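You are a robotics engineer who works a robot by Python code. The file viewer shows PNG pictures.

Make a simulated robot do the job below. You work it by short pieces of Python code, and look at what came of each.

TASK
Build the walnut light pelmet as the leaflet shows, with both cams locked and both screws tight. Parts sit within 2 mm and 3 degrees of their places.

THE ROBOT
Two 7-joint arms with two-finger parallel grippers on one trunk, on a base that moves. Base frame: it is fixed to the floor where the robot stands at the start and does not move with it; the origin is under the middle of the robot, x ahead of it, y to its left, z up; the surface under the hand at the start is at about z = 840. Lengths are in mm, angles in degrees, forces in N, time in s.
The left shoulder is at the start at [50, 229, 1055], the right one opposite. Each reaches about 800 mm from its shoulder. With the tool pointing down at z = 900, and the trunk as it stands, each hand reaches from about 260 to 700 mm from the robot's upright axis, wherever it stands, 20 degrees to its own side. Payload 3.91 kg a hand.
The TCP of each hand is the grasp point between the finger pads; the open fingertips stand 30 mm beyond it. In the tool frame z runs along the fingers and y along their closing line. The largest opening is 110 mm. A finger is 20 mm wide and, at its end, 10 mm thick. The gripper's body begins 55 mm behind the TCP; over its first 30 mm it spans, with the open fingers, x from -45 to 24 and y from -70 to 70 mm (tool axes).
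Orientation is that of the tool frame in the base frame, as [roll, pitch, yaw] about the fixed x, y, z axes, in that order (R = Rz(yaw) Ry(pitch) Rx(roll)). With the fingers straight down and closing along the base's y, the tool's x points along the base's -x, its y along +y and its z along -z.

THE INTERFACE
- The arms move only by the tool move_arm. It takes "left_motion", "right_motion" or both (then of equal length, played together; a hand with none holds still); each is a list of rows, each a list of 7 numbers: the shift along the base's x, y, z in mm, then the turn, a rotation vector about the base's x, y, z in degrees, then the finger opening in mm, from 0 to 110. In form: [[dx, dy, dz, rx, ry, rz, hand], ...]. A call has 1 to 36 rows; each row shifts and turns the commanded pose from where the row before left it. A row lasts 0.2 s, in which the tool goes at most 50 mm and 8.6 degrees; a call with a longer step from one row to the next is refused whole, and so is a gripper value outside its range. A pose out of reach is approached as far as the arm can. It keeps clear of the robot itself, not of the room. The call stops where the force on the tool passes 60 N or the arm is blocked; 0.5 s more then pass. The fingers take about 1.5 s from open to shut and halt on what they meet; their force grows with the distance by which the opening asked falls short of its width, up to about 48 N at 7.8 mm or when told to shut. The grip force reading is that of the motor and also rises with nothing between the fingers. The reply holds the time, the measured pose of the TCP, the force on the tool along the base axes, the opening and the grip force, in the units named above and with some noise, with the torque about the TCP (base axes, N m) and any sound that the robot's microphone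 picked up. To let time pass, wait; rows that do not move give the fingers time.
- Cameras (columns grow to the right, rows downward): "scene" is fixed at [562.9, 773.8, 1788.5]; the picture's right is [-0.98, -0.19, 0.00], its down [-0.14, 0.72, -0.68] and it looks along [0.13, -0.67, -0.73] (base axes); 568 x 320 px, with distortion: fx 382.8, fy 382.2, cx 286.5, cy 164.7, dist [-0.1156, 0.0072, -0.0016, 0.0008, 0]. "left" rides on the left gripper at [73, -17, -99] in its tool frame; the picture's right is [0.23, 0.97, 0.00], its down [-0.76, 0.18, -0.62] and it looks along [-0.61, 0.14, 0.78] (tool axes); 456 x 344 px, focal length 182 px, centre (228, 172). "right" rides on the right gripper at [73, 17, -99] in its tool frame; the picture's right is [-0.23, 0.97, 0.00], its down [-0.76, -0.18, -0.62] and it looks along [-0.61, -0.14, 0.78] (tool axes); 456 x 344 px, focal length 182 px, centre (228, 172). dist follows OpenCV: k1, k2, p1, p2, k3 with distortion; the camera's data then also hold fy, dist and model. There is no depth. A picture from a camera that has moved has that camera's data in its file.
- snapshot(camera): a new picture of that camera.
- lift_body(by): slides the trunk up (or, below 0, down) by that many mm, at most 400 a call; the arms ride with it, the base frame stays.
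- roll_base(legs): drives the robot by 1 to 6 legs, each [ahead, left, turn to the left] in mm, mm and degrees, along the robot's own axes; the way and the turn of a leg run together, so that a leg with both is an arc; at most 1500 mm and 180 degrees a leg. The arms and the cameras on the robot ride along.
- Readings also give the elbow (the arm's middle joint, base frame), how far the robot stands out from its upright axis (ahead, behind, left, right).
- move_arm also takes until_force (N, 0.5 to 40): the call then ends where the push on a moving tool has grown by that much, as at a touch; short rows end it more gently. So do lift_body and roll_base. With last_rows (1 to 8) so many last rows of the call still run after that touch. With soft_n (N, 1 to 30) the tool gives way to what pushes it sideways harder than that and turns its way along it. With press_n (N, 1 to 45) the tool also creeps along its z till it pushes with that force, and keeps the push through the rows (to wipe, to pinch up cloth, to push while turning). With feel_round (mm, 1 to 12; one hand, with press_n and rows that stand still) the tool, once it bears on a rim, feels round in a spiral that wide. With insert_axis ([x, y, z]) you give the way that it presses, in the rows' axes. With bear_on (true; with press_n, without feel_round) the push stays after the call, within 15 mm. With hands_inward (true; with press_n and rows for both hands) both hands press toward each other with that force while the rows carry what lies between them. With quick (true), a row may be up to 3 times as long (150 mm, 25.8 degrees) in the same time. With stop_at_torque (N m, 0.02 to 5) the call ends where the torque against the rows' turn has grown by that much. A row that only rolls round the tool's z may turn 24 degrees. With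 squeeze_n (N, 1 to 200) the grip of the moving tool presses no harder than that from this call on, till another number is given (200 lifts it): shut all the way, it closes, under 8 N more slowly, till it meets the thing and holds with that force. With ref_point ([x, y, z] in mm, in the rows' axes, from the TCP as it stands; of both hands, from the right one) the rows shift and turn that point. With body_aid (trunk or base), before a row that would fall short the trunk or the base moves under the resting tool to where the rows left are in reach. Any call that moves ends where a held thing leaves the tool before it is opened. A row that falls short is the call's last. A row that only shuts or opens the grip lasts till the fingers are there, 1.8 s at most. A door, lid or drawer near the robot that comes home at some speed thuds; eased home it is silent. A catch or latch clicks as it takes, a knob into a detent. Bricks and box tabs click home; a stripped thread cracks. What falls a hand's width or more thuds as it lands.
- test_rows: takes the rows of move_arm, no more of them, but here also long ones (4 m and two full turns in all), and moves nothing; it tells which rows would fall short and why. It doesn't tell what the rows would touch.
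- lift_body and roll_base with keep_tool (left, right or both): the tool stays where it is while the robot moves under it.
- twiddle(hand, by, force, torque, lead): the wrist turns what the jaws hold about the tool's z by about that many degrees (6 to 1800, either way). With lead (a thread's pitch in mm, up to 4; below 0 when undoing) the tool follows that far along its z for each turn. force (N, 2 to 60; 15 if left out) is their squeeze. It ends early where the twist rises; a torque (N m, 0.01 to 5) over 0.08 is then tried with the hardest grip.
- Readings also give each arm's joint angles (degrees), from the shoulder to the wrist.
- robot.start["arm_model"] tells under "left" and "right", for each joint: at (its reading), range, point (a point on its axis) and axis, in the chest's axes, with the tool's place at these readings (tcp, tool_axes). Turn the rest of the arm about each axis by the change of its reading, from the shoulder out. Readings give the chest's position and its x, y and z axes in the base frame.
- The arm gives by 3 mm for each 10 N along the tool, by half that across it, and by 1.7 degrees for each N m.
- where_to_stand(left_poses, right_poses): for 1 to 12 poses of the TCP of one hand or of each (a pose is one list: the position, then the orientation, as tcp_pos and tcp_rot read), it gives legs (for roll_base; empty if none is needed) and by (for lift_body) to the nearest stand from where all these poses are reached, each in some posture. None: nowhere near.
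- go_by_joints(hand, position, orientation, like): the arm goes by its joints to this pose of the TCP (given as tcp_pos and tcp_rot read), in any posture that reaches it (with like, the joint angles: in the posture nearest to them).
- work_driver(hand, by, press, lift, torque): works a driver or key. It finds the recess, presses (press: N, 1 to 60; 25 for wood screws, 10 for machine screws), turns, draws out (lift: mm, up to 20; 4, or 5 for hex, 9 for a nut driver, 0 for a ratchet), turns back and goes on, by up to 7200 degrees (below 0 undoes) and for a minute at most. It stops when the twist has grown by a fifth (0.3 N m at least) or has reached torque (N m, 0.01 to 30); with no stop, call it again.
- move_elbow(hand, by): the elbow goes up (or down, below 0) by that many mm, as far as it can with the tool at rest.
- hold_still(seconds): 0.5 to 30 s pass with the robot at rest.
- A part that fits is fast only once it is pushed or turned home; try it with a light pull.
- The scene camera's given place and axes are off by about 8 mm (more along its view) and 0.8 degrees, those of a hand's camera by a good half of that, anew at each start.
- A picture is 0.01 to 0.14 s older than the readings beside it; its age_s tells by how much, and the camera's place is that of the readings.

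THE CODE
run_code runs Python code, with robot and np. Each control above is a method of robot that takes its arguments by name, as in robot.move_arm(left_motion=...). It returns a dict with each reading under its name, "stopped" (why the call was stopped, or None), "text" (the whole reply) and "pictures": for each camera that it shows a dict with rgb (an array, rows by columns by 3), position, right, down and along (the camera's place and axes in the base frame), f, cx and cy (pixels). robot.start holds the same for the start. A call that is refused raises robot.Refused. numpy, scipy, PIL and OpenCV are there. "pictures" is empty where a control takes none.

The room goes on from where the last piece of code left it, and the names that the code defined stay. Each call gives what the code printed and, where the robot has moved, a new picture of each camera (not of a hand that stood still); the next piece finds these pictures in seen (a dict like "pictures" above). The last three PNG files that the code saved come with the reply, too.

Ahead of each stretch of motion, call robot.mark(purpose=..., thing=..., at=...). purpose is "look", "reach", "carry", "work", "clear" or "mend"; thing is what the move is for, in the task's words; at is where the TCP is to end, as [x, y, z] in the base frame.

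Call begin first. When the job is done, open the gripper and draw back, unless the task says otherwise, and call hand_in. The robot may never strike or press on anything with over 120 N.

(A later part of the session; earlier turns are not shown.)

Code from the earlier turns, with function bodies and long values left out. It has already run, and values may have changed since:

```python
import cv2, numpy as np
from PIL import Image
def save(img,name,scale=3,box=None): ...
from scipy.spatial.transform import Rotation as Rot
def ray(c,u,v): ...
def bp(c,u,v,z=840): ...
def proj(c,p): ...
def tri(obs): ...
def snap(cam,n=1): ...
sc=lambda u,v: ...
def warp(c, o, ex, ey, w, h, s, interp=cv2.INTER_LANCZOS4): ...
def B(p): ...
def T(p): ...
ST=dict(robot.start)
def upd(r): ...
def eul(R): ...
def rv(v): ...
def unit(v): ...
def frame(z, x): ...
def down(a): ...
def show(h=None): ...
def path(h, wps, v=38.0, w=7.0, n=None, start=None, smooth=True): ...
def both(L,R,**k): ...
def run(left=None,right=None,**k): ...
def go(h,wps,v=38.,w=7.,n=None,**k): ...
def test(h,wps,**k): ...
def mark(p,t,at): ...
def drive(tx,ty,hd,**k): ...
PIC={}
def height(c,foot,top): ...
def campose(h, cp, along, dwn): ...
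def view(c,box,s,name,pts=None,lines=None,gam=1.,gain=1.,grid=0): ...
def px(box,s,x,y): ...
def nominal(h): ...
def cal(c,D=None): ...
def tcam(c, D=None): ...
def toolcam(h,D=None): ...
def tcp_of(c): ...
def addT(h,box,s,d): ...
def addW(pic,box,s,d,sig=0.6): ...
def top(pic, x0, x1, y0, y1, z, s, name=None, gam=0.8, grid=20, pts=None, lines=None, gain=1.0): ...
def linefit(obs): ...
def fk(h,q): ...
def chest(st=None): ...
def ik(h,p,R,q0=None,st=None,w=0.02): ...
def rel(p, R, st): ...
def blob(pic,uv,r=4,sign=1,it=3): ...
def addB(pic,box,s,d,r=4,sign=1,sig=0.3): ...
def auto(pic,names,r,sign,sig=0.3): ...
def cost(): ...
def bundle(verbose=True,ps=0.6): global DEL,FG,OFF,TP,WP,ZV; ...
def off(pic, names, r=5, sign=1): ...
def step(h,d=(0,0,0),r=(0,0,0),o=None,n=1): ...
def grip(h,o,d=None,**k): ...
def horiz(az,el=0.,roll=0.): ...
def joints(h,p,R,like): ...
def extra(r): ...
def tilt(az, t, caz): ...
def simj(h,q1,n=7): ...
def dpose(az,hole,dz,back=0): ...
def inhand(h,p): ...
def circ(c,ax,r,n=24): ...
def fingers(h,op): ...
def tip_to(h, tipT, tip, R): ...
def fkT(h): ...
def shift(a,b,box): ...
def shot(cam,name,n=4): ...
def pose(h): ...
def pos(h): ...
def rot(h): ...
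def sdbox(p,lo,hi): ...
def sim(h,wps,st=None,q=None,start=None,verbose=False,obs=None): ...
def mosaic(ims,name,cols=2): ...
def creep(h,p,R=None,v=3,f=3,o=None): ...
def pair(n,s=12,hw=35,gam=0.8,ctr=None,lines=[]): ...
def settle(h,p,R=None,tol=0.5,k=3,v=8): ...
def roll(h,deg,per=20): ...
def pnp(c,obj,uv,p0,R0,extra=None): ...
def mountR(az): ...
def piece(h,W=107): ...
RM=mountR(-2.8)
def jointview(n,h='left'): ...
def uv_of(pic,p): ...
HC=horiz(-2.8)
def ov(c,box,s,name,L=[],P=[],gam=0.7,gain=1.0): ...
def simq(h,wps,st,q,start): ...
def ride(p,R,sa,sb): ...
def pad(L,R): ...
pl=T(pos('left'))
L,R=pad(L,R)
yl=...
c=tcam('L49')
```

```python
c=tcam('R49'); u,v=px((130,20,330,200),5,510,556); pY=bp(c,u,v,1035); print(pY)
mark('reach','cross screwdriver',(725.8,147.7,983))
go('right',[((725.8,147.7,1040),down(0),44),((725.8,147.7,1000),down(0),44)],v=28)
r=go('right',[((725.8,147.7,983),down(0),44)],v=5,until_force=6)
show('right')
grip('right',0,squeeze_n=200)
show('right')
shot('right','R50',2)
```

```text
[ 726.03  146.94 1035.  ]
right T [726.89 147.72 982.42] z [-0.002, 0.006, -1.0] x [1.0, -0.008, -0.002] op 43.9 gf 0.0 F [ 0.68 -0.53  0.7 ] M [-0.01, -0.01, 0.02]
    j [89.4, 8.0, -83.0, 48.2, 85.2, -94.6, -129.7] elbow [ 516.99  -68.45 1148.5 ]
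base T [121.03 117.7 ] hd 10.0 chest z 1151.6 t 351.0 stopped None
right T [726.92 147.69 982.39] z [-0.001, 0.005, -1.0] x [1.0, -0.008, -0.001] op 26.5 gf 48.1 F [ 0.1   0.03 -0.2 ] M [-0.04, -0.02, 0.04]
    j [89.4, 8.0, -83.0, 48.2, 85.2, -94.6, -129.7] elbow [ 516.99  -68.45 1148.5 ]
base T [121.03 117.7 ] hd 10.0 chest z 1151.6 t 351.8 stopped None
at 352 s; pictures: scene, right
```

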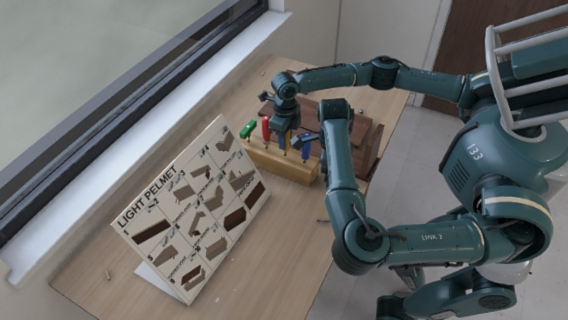

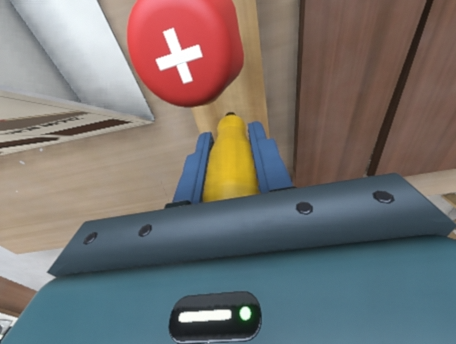

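```python
YP2=T(pos('right')).copy(); YR2=rot('right').copy()
mark('carry','cross screwdriver',(318,53.5,884))
go('right',[(YP2+[0,0,40],YR2,0),(YP2+[0,0,82],YR2,0),((722,100,1070),down(0),0),((700,40,1070),down(0),0)],v=28)
show('right')
drive(-80,150,-20)
show()
shot('right','R51',2); shot('left','L51',2)
```

```text
right T [ 697.31   40.08 1069.81] z [-0.0, -0.005, -1.0] x [1.0, 0.0, -0.0] op 26.5 gf 47.6 F [-0.23 -0.28 -1.2 ] M [0.01, -0.01, -0.03]
    j [95.4, 28.1, -78.0, 71.0, 89.6, -105.5, -126.8] elbow [ 504.61 -174.69 1181.1 ]
base T [121.03 117.7 ] hd 10.0 chest z 1152.0 t 354.0 stopped None
left T [ 349.6    89.49 1064.47] z [-0.073, 0.017, -0.997] x [0.972, -0.224, -0.075] op 110.1 gf 0.1 F [-0.51 -0.04  0.4 ] M [-0.01, 0.03, 0.01]
    j [99.7, 30.1, -83.6, 100.0, -75.4, 100.4, 79.0] elbow [ 347.42  383.53 1202.5 ]
right T [ 381.58 -204.2  1071.44] z [-0.003, -0.004, -1.0] x [0.865, -0.501, -0.0] op 26.5 gf 48.6 F [ 0.01  0.32 -1.3 ] M [-0.01, -0.0, 0.01]
    j [95.4, 28.0, -78.0, 70.8, 89.6, -105.6, -126.9] elbow [ 110.09 -296.31 1181.  ]
base T [-75.67 145.82] hd -20.0 chest z 1151.4 t 356.2 stopped None
at 356 s; pictures: scene, right, left
```

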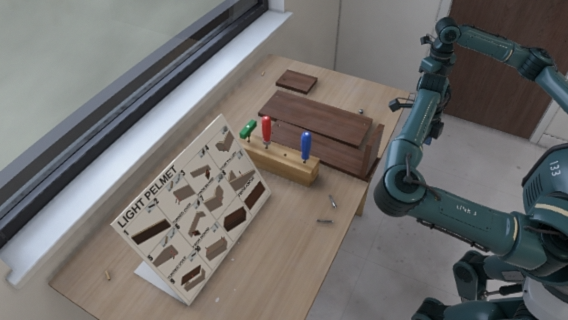

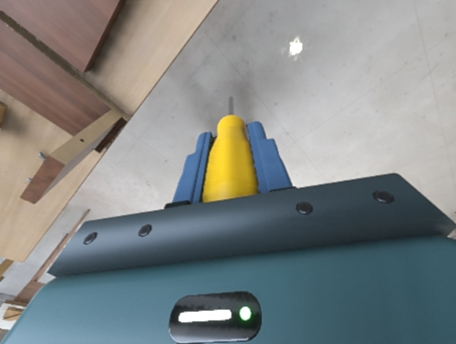

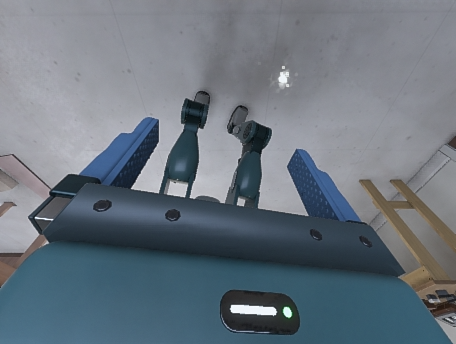

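```python
RH=down(87.2)
wl_=[((440,45,1062),down(40),70),((482,24.5,1045),RH,50)]
wr_=[((330,-100,980),horiz(-5,45),0),((300,20,890),HC,0),((318,54,884),HC,0)]
sim('left',wl_+[((482,24.5,965),RH,50)]); sim('right',wr_)
L=path('left',wl_); R=path('right',wr_); L,R=pad(L,R); print(len(L))
print(robot.test_rows(left_motion=L,right_motion=R)['text'][:400])
```

```text
left end q [ 93.35  15.04 -95.39  64.38 -85.12  87.32 156.28] el [ 356.35  297.42 1167.29] err 0 near: {}
right end q [  51.19   15.39 -109.18  109.14  -46.42  -87.99  -78.92] el [  89.76 -226.23  955.81] err 0 near: {}
17
every row is in reach
at 356 s; pictures: scene
```

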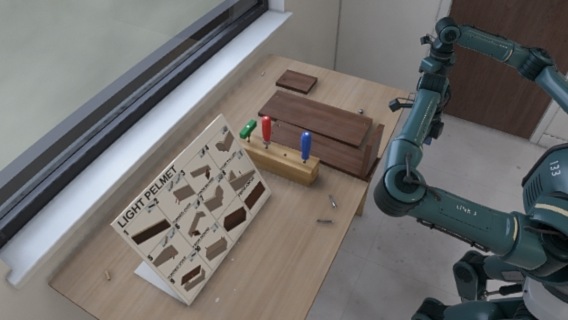

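```python
mark('carry','cross screwdriver',(318,54,884))
r=run(left=L,right=R)
show()
shot('right','R52',4); shot('left','L52',3)
def pieceL(c0,az,z0=857.5,z1=998.8,t=18,W=107):
    """end piece box: c0 centre (tx,ty), az direction of thickness"""
    a=np.radians(az); n=np.array([np.cos(a),np.sin(a),0]); w=np.array([-np.sin(a),np.cos(a),0])
    c=np.array([c0[0],c0[1],0.])
    Ls=[]
    for z in (z0,z1):
        Ls.append(np.array([c+n*s1*t/2+w*s2*W/2+[0,0,z] for s1,s2 in [(1,1),(1,-1),(-1,-1),(-1,1),(1,1)]]))
    return Ls
ov(tcam('L52'),(100,20,360,240),5,'a.png',L=pieceL((482,25),-2.8))
ov(tcam('R52'),(150,20,330,170),7,'b.png',L=pieceL((482,25),-2.8)+[circ(np.array([473.9,45.2,881.5]),np.array([1.,0,0]),7.5)])
```

```text
left T [ 480.8    25.75 1044.12] z [-0.001, -0.0, -1.0] x [0.051, 0.999, -0.0] op 50.6 gf 0.0 F [0.35 0.94 0.  ] M [0.0, 0.02, 0.0]
    j [99.9, 13.6, -91.8, 60.6, -81.8, 95.3, 154.4] elbow [ 345.51  291.38 1201.1 ]
right T [318.12  53.37 885.77] z [0.999, -0.051, -0.002] x [0.002, -0.001, 1.0] op 26.5 gf 48.3 F [ 0.82  0.76 -0.7 ] M [0.02, -0.02, 0.0]
    j [51.7, 15.8, -109.0, 109.1, -45.9, -87.4, -78.6] elbow [  84.67 -224.35  959.9 ]
base T [-76.14 146.  ] hd -20.0 chest z 1151.3 t 360.0 stopped None
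at 360 s; pictures: scene, right, left, a.png, b.png
```

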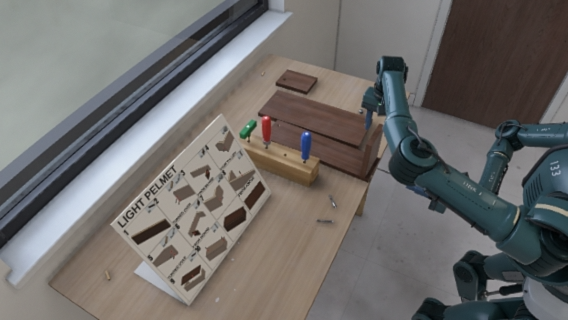

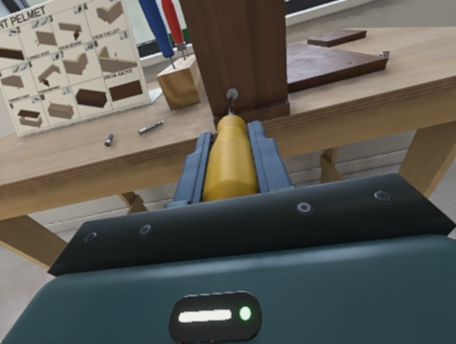

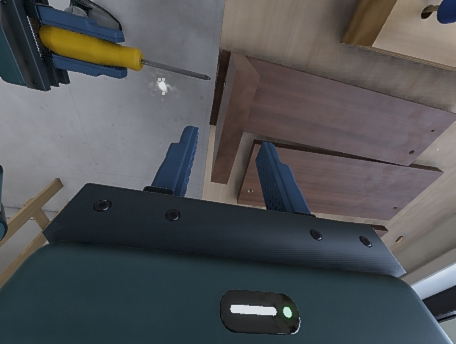

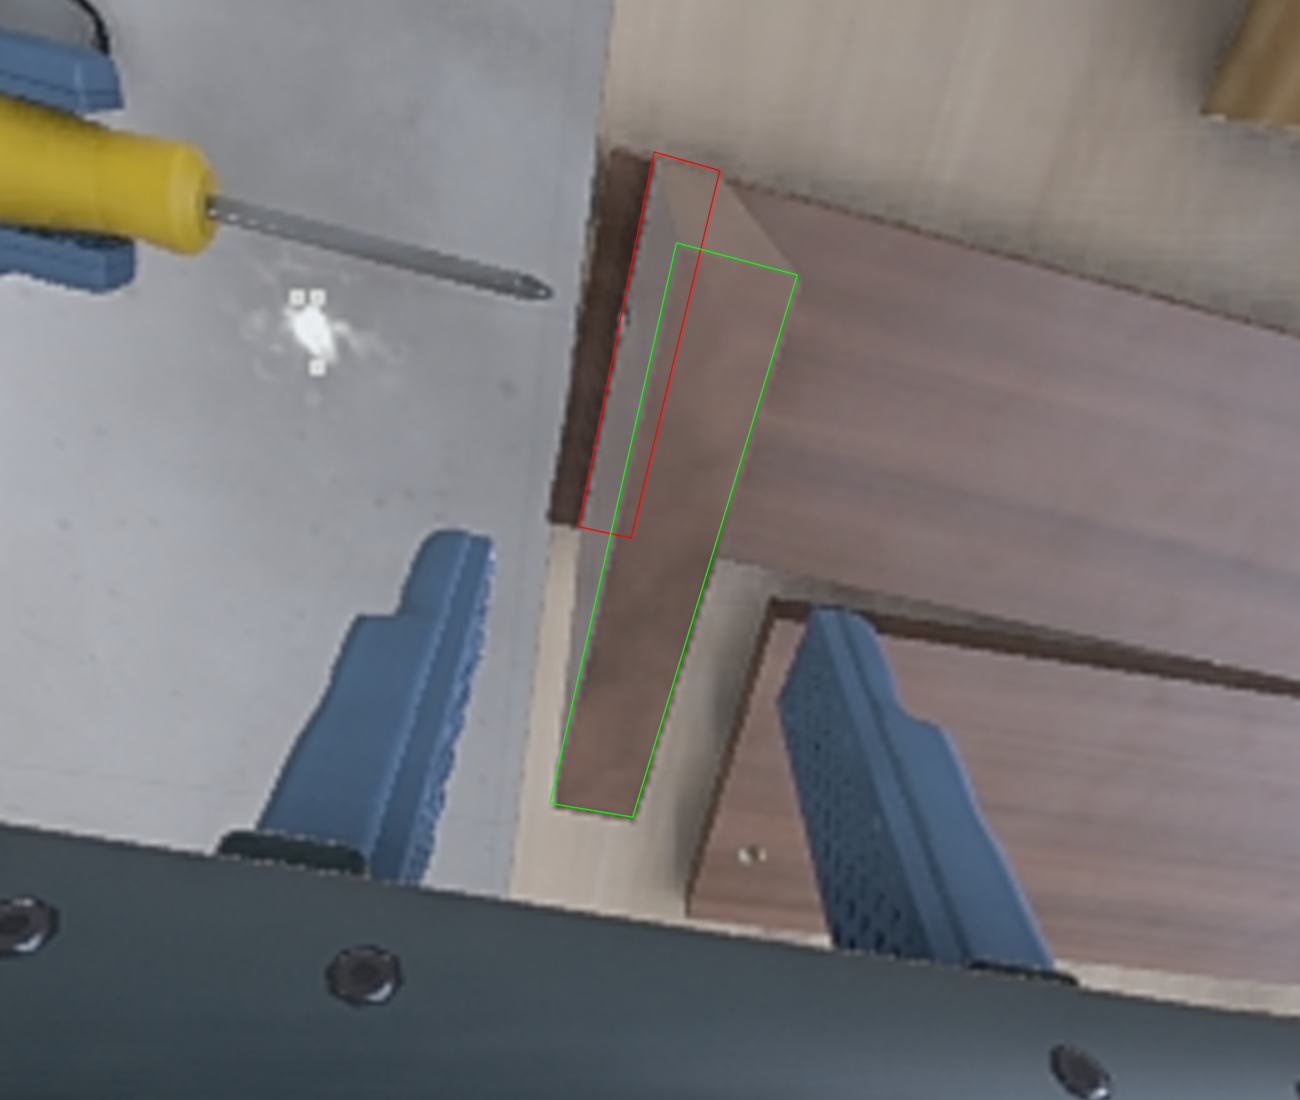

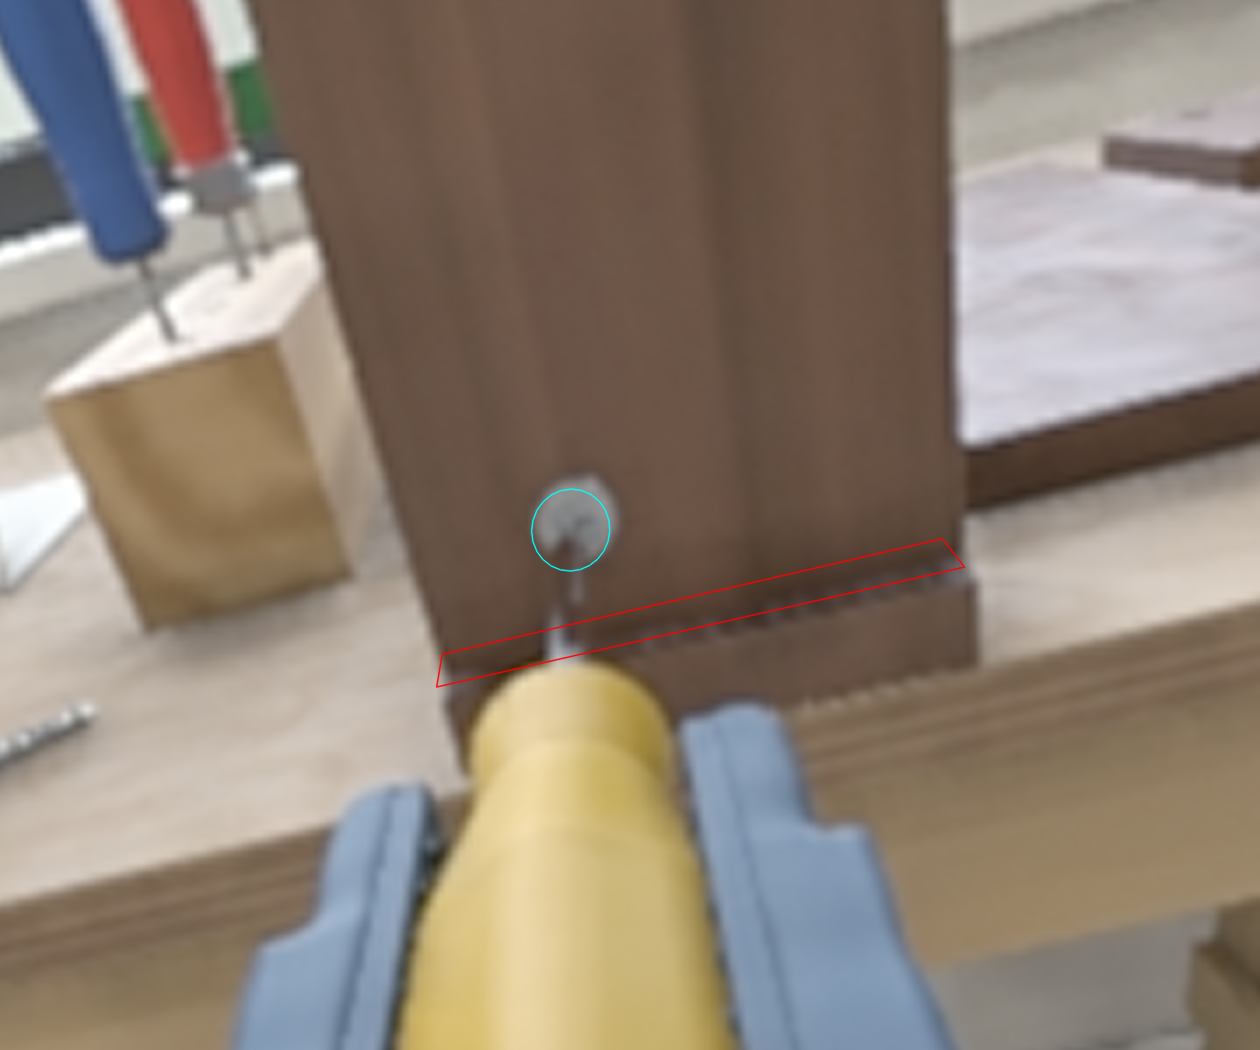

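```python
mark('reach','left end piece',(482.3,25,965))
go('left',[((482.3,25,1000),RH,40),((482.3,25,965),RH,34)],v=25)
show('left')
grip('left',0,squeeze_n=200)
show('left')
mark('work','left end piece',(482.3,25,965))
r=run(left=[[0,0,0,0,0,0,0]]*5,press_n=20,bear_on=True)
show()
shot('right','R53',5); shot('left','L53',3)
tcx=dict(toolcam('right')); tcx['rgb']=PIC['R53']['rgb']
ov(tcx,(212,75,252,125),25,'a.png',L=[np.array([[0,0,70.],[0,0,137.4]])]+[circ(np.array([0,0,156.]),np.array([0,0,1.]),7.5)],P=[[0,0,137.4]],gam=0.6)
tcx=dict(toolcam('right')); tcx['rgb']=PIC['R51']['rgb']
ov(tcx,(212,75,252,125),25,'b.png',L=[np.array([[0,0,70.],[0,0,137.4]])],P=[[0,0,137.4]],gam=1)
```

```text
left T [484.76  24.23 965.4 ] z [-0.002, 0.002, -1.0] x [0.052, 0.999, 0.002] op 34.5 gf 0.1 F [ 0.14 -0.48 -0.9 ] M [-0.01, -0.0, -0.01]
    j [92.9, 13.9, -94.7, 61.7, -85.6, 88.0, 154.8] elbow [ 349.98  296.03 1167.5 ]
base T [-76.14 146.  ] hd -20.0 chest z 1151.3 t 361.7 stopped None
left T [484.51  24.26 965.53] z [-0.002, 0.002, -1.0] x [0.052, 0.999, 0.002] op 17.7 gf 47.9 F [-2.81 -0.72  0.1 ] M [0.01, 0.03, 0.03]
    j [92.9, 13.9, -94.6, 61.8, -85.6, 88.0, 154.8] elbow [ 349.98  296.03 1167.5 ]
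base T [-76.14 146.  ] hd -20.0 chest z 1151.3 t 363.0 stopped None
left T [484.4   24.36 965.44] z [-0.001, 0.001, -1.0] x [0.052, 0.999, 0.001] op 17.7 gf 47.9 F [-2.99  2.04 20.8 ] M [0.17, 0.21, 0.0]
    j [92.7, 13.8, -94.6, 61.3, -85.7, 87.9, 154.5] elbow [ 350.46  292.62 1163.6 ]
right T [316.81  53.94 885.84] z [0.999, -0.05, 0.002] x [-0.002, 0.002, 1.0] op 26.5 gf 48.0 F [ 0.28 -0.23  0.  ] M [0.0, 0.0, 0.01]
    j [51.7, 15.8, -109.1, 109.0, -46.0, -87.3, -78.5] elbow [  84.67 -224.35  959.9 ]
base T [-76.14 146.  ] hd -20.0 chest z 1152.0 t 364.2 stopped None
at 364 s; pictures: scene, right, left, a.png, b.png
```

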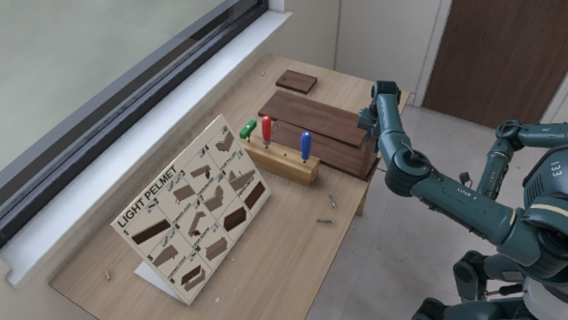

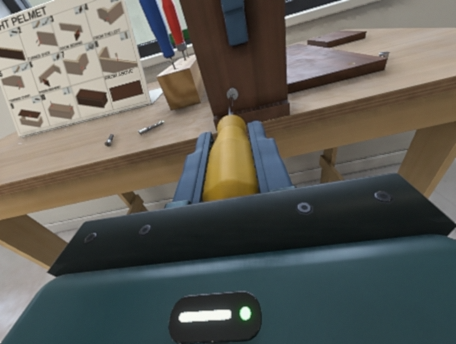

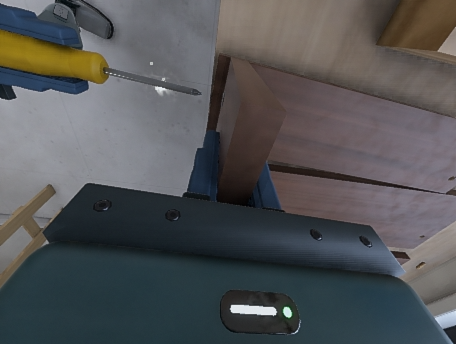

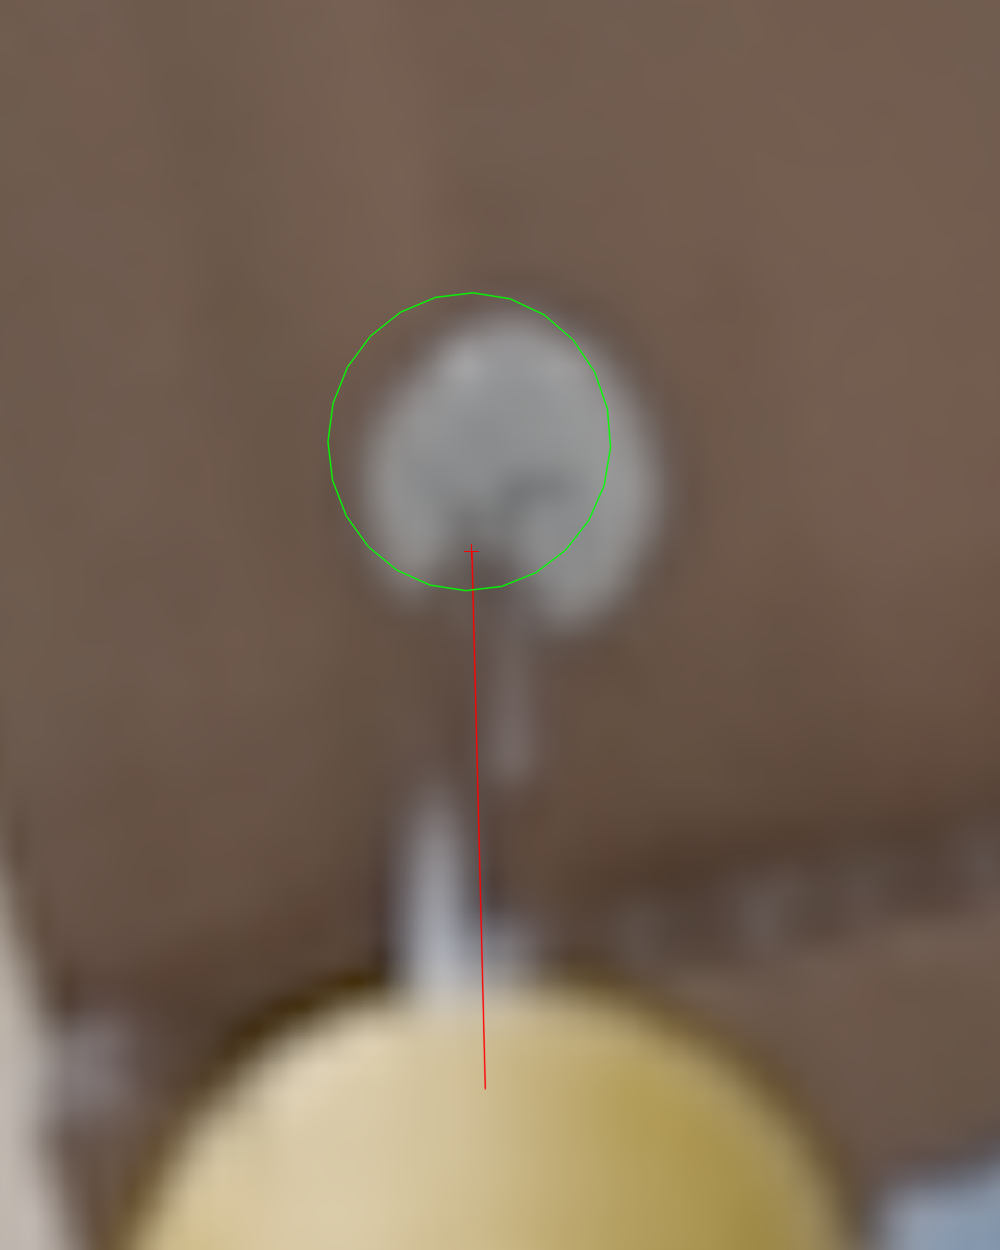

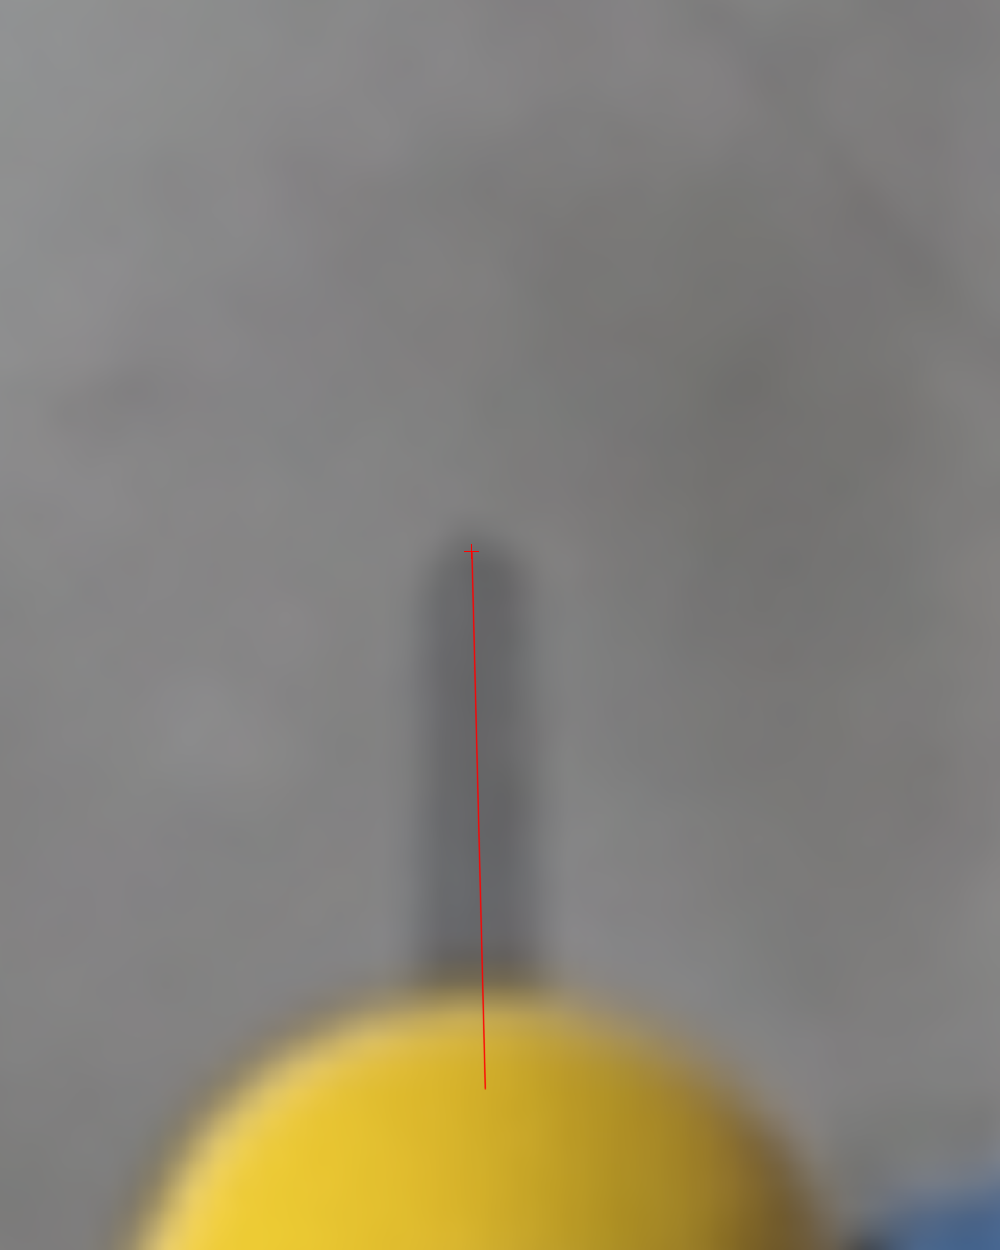

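```python
tc_=toolcam('right')
u,v=px((212,75,252,125),25,512,480); o,d=ray(tc_,u,v)
e=o+d*(157.8-o[2])/d[2]; print(e)
cl=tcam('L53'); tipT=T(pos('right')+rot('right')@np.array([0,0,137.4]))
ov(cl,(170,60,250,130),14,'b.png',P=[tipT],L=pieceL((483,25),-2.8))
d=rot('right')@np.array([e[0],e[1],157.8-137.4-6])
mark('reach','cam',T(pos('right')+d))
r=run(right=[[*(d/3),0,0,0,0]]*3+[[0,0,0,0,0,0,0]]*2)
show()
shot('right','R54',5); shot('left','L54',3)
tcx=dict(toolcam('right')); tcx['rgb']=PIC['R54']['rgb']
ov(tcx,(212,75,252,125),25,'a.png',L=[np.array([[0,0,70.],[0,0,137.4]])]+[circ(np.array([0,0,143.4]),np.array([0,0,1.]),7.5)],P=[[0,0,137.4]],gam=0.6)
cl=tcam('L54'); tipT=T(pos('right')+rot('right')@np.array([0,0,137.4]))
ov(cl,(170,60,250,130),14,'c.png',P=[tipT],L=pieceL((483,25),-2.8))
```

```text
[ -2.79   1.77 157.8 ]
left T [484.35  24.35 965.44] z [-0.001, 0.001, -1.0] x [0.052, 0.999, 0.001] op 17.7 gf 47.9 F [-2.85  1.56 19.8 ] M [0.2, 0.25, 0.0]
    j [92.7, 13.8, -94.6, 61.3, -85.7, 87.9, 154.5] elbow [ 350.46  292.62 1163.6 ]
right T [331.44  51.69 882.23] z [0.999, -0.051, 0.002] x [-0.002, -0.001, 1.0] op 26.5 gf 48.2 F [ 0.28 -0.23 -0.7 ] M [0.01, 0.01, -0.01]
    j [52.3, 15.4, -108.1, 106.3, -45.1, -84.9, -77.3] elbow [  87.41 -226.58  961.6 ]
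base T [-76.14 146.  ] hd -20.0 chest z 1151.9 t 366.1 stopped None
at 366 s; pictures: scene, right, b.png, a.png, c.png
```

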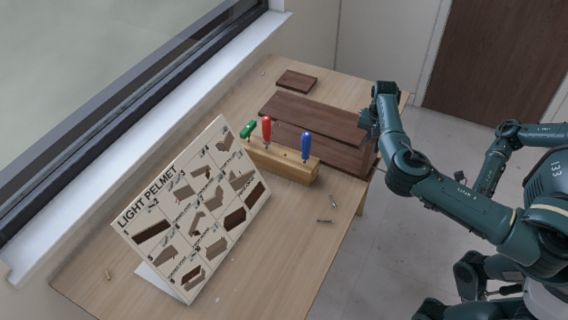

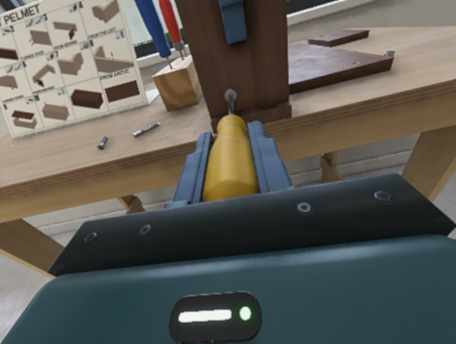

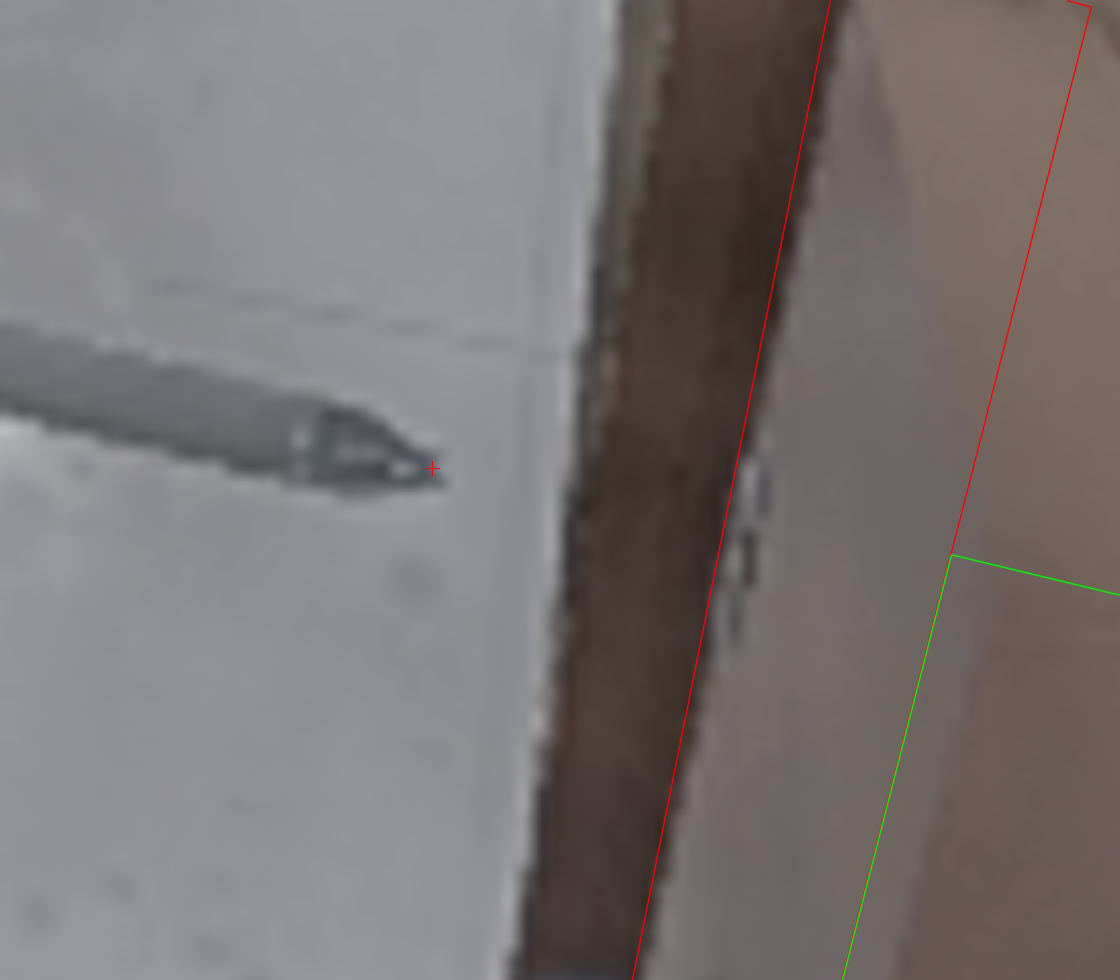

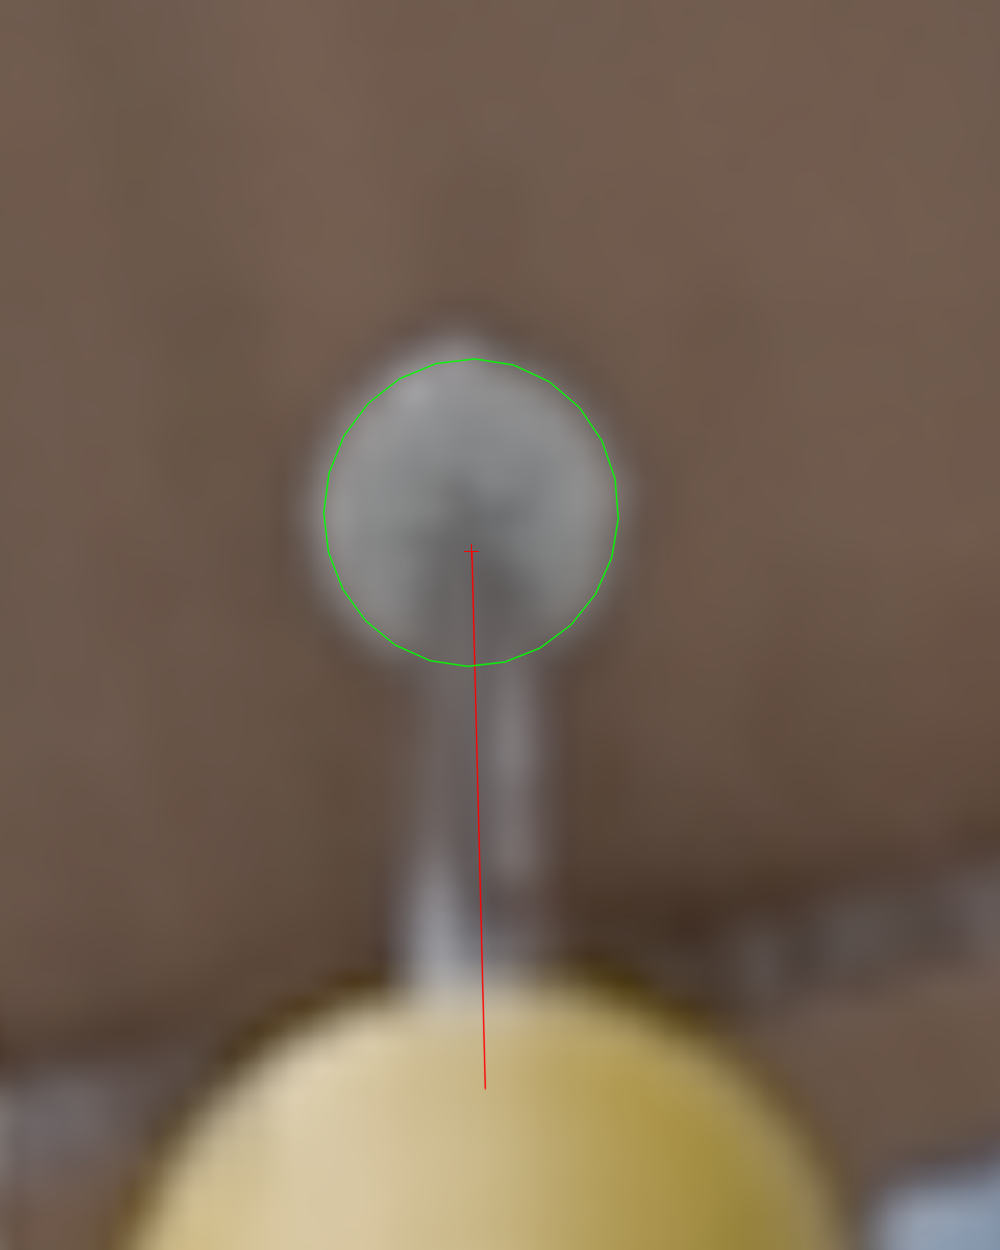

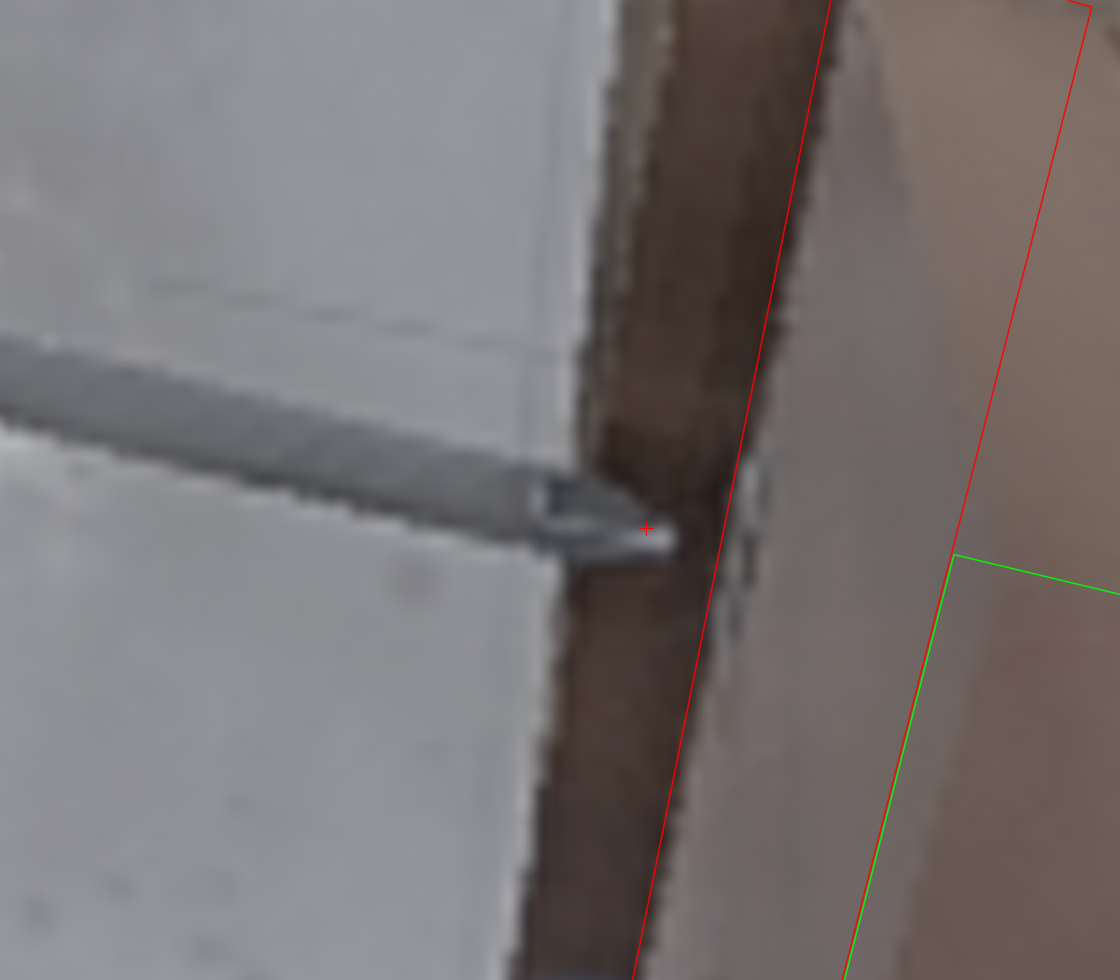

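```python
mark('work','cam',T(pos('right'))+[8,0,0])
r=robot.work_driver(hand='right',by=220,press=15,lift=4,torque=1.0); upd(r)
print(r['text'])
show()
shot('right','R55',5); shot('left','L55',3)
tcx=dict(toolcam('right')); tcx['rgb']=PIC['R55']['rgb']
ov(tcx,(202,70,262,130),18,'a.png',gam=0.6)
ov(tcam('L55'),(170,40,290,160),9,'b.png',L=pieceL((483,25),-2.8))
```

```text
t: 414.4
left_tcp_pos: [477.5, -112.5, 964.8]
left_tcp_rot: [179.2, -0.3, 70.9]
left_ft_force: [10.6, -3.7, 19.5]
left_still pressing with: 20
left_wrist_torque: [0.18, -0.04, -0.09]
left_opening: 17.7
left_finger_force: 47.5
left_joint angles: [92.8, 13.5, -94.8, 60.5, -86.4, 87.7, 154.0]
left_elbow: [417.4, 181.7, 1164.1]
right_tcp_pos: [345.8, -46.0, 882.8]
right_tcp_rot: [90.3, 65.5, 71.1]
right_ft_force: [0.2, 0.4, -0.7]
right_wrist_torque: [-0.03, 0.03, 0.11]
right_opening: 26.5
right_finger_force: 48.4
right_joint angles: [5.7, 7.8, -56.8, 104.6, -68.2, -42.5, 97.9]
right_elbow: [-111.9, -93.0, 846.5]
trunk travel left (down, up): [-372.0, 131.0]
robot x, y, heading: [-32.1, 161.5, -36.3]
stands out: [637.0, 295.0, 348.0, 317.0]
chest position: [-34.1, 166.8, 1151.7]
chest axes: [[0.8047, -0.5937, 0.0008], [0.5937, 0.8047, -0.0002], [-0.0005, 0.0006, 1.0]]
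stops so far: 3
turned: 219.0
left T [489.96  25.71 966.31] z [0.012, 0.004, -1.0] x [0.049, 0.999, 0.005] op 17.7 gf 47.5 F [11.21 -0.58 19.5 ] M [0.18, 0.01, -0.09]
    j [92.8, 13.5, -94.8, 60.5, -86.4, 87.7, 154.0] elbow [ 349.63  291.55 1164.1 ]
right T [344.32  52.75 882.72] z [0.999, -0.051, -0.004] x [0.018, 0.417, -0.909] op 26.5 gf 48.4 F [ 0.08  0.44 -0.7 ] M [-0.04, 0.02, 0.11]
    j [5.7, 7.8, -56.8, 104.6, -68.2, -42.5, 97.9] elbow [ -81.3  -120.67  846.5 ]
base T [-76.14 146.  ] hd -20.0 chest z 1151.7 t 414.4 stopped None
at 414 s; pictures: scene, right, left, a.png, b.png
```

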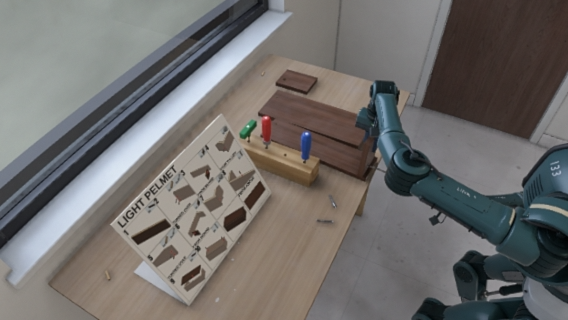

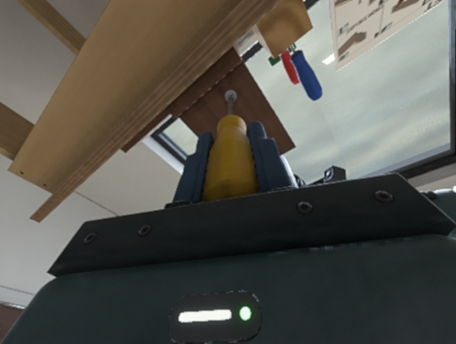

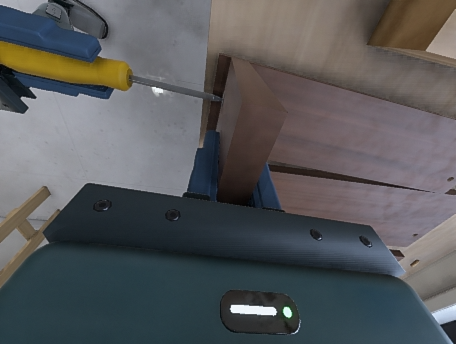

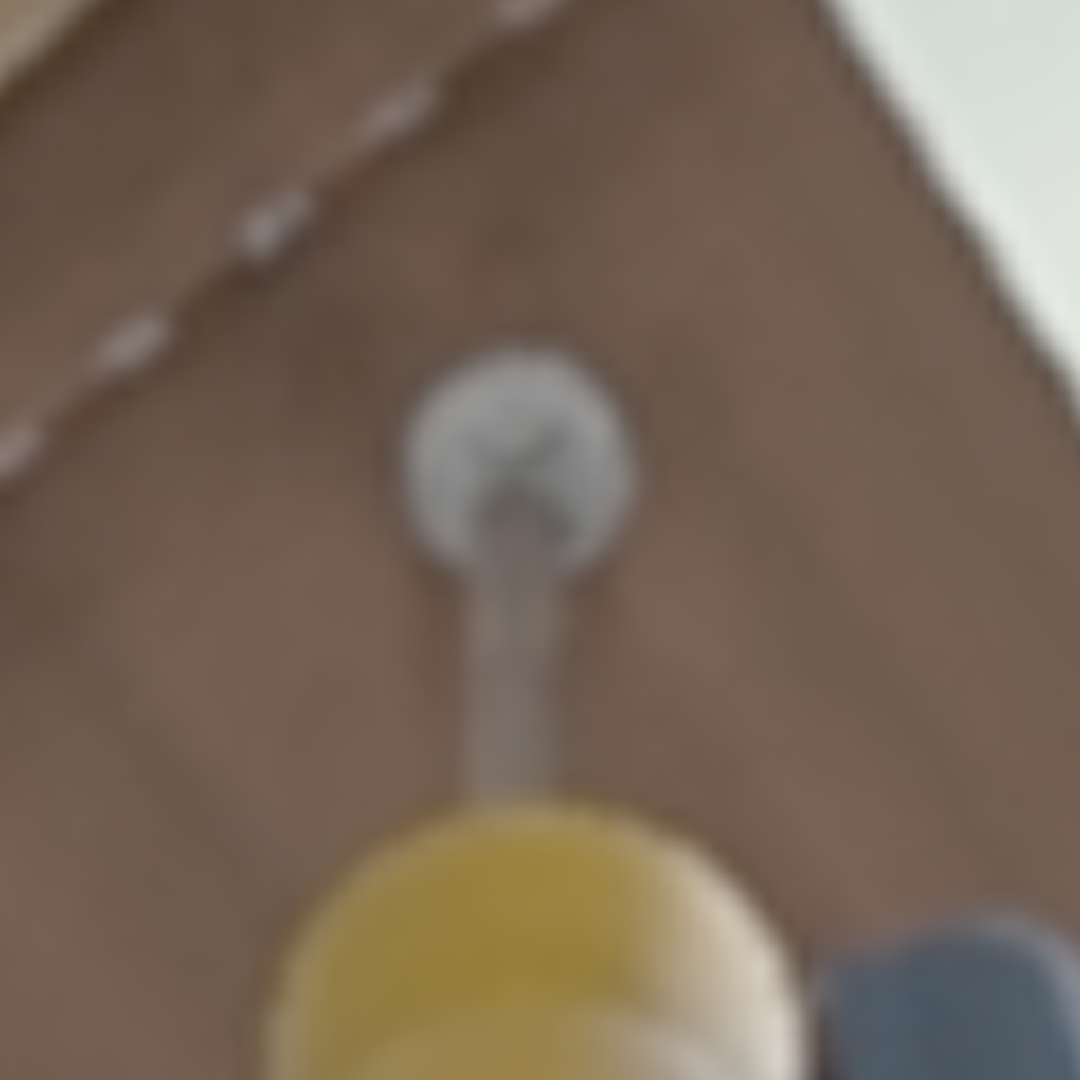

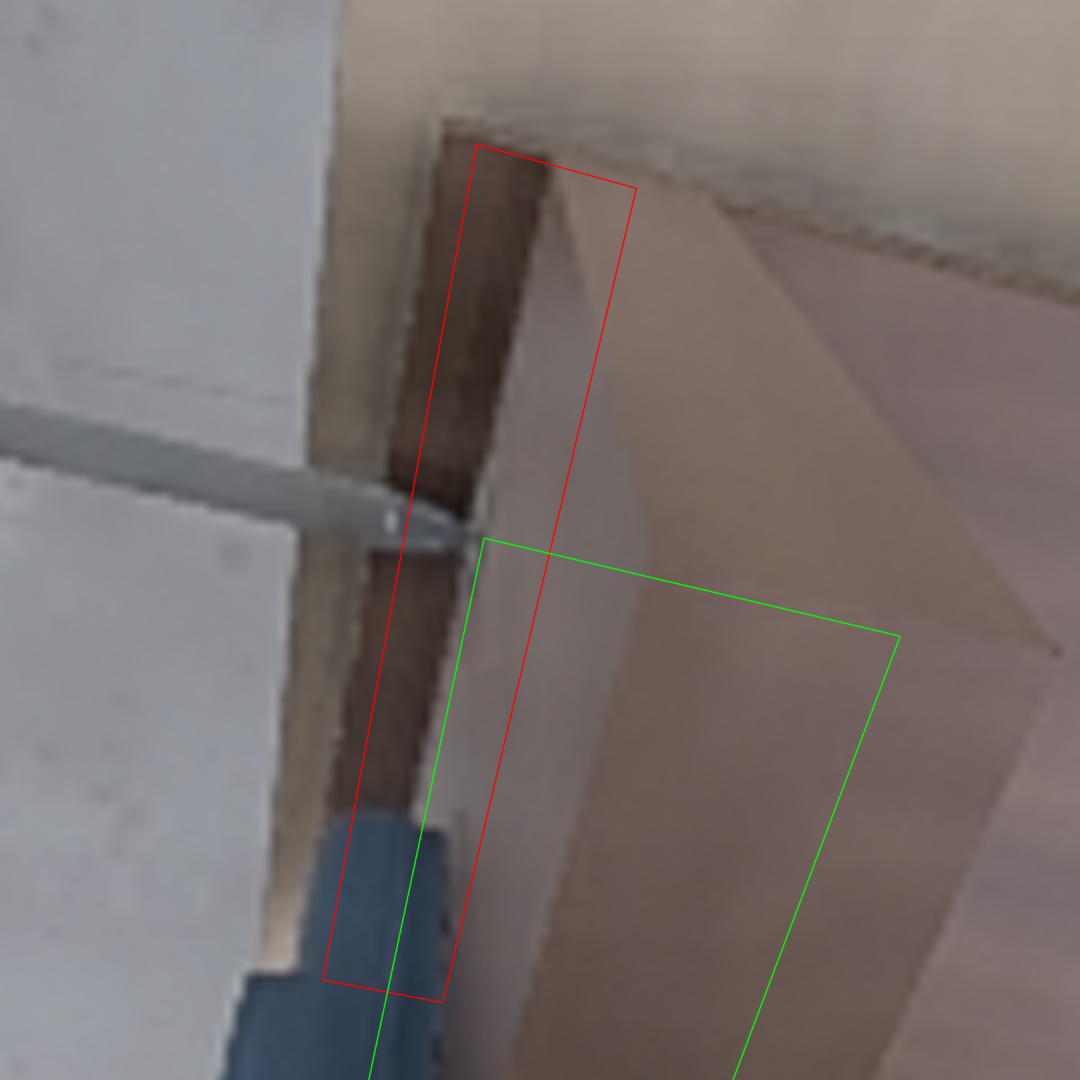

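```python
mark('work','cam',T(pos('right'))+[4,0,0])
p0=pos('right').copy(); zt=rot('right')[:,2].copy()
r=run(right=[[0,0,0,0,0,0,0]]*4,press_n=14)
print('sank',(pos('right')-p0)@zt); show()
def twist(h): return float(np.array(ST[h+'_wrist_torque'])@rot(h)[:,2])
R_0=rot('right').copy()
r=run(right=[[0,0,0,*(zt*3),0]]*8,press_n=14,stop_at_torque=0.7)
print('turned',np.degrees(Rot.from_matrix(rot('right')@R_0.T).as_rotvec())@zt,'twist',twist('right'),'sank',(pos('right')-p0)@zt)
show()
print([ (k,v) for k,v in r.items() if 'sound' in k or 'heard' in k])
```

```text
sank 1.0627443514558135
left T [490.53  25.38 965.28] z [0.011, 0.005, -1.0] x [0.05, 0.999, 0.005] op 17.7 gf 48.2 F [15.5  -0.99 20.1 ] M [0.32, 0.16, -0.17]
    j [92.7, 13.4, -94.7, 60.0, -86.3, 87.8, 153.7] elbow [ 347.58  292.83 1164.7 ]
right T [345.38  52.6  882.16] z [0.999, -0.05, -0.002] x [0.019, 0.418, -0.908] op 26.5 gf 47.8 F [-13.7    0.89  -0.6 ] M [-0.02, 0.08, 0.03]
    j [5.8, 7.6, -56.8, 104.2, -68.4, -42.4, 98.1] elbow [ -81.69 -121.82  845.8 ]
base T [-76.14 146.  ] hd -20.0 chest z 1151.1 t 415.4 stopped None
turned 23.741558457620624 twist 0.024839416837384075 sank -0.29146419273542074
left T [490.56  25.38 965.29] z [0.011, 0.005, -1.0] x [0.051, 0.999, 0.005] op 17.7 gf 48.3 F [14.66 -2.38 19.8 ] M [0.37, 0.15, -0.19]
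    j [92.7, 13.4, -94.7, 60.0, -86.2, 87.8, 153.7] elbow [ 347.58  292.83 1164.7 ]
right T [344.05  53.15 883.41] z [0.999, -0.051, -0.007] x [0.033, 0.748, -0.663] op 26.5 gf 47.0 F [-13.5    1.26  -0.8 ] M [0.02, -0.01, 0.09]
    j [4.8, 7.0, -55.6, 104.6, -68.0, -41.3, 120.5] elbow [ -86.35 -115.16  843.9 ]
base T [-76.14 146.  ] hd -20.0 chest z 1150.8 t 417.5 stopped None
[]
at 418 s; pictures: scene, right
```

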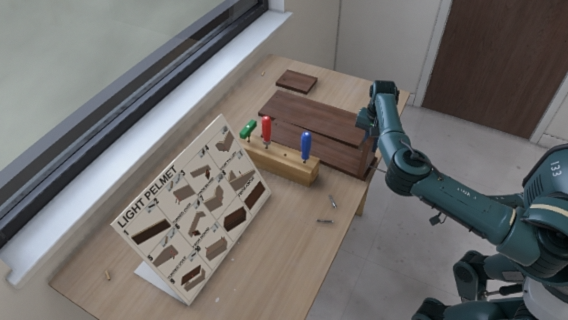

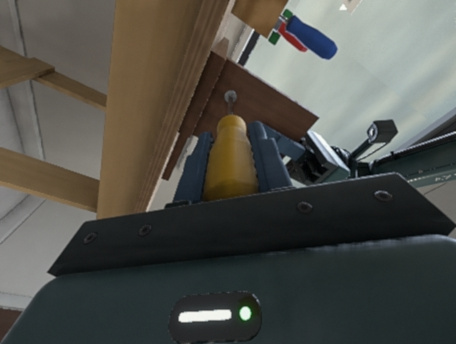

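```python
shot('right','R56',8); shot('left','L56',4)
def tv(n,h='right'):
    t=dict(toolcam(h)); t['rgb']=PIC[n]['rgb']; return t
a=ov(tv('R55'),(217,82,247,112),28,None,gam=1,gain=1.5,P=[[0,0,137.4]])
b=ov(tv('R56'),(217,82,247,112),28,None,gam=1,gain=1.5,P=[[0,0,137.4]])
Image.fromarray(np.hstack([a,b])).save('a.png')
ims=[ov(tcam(n),(195,80,240,115),14,None,gam=0.8) for n in ['L54','L55','L56']]
Image.fromarray(np.hstack(ims)).save('b.png')
ov(tv('R56'),(192,55,272,135),13,'c.png',gam=0.7)
```

```text
at 418 s; pictures: a.png, b.png, c.png
```

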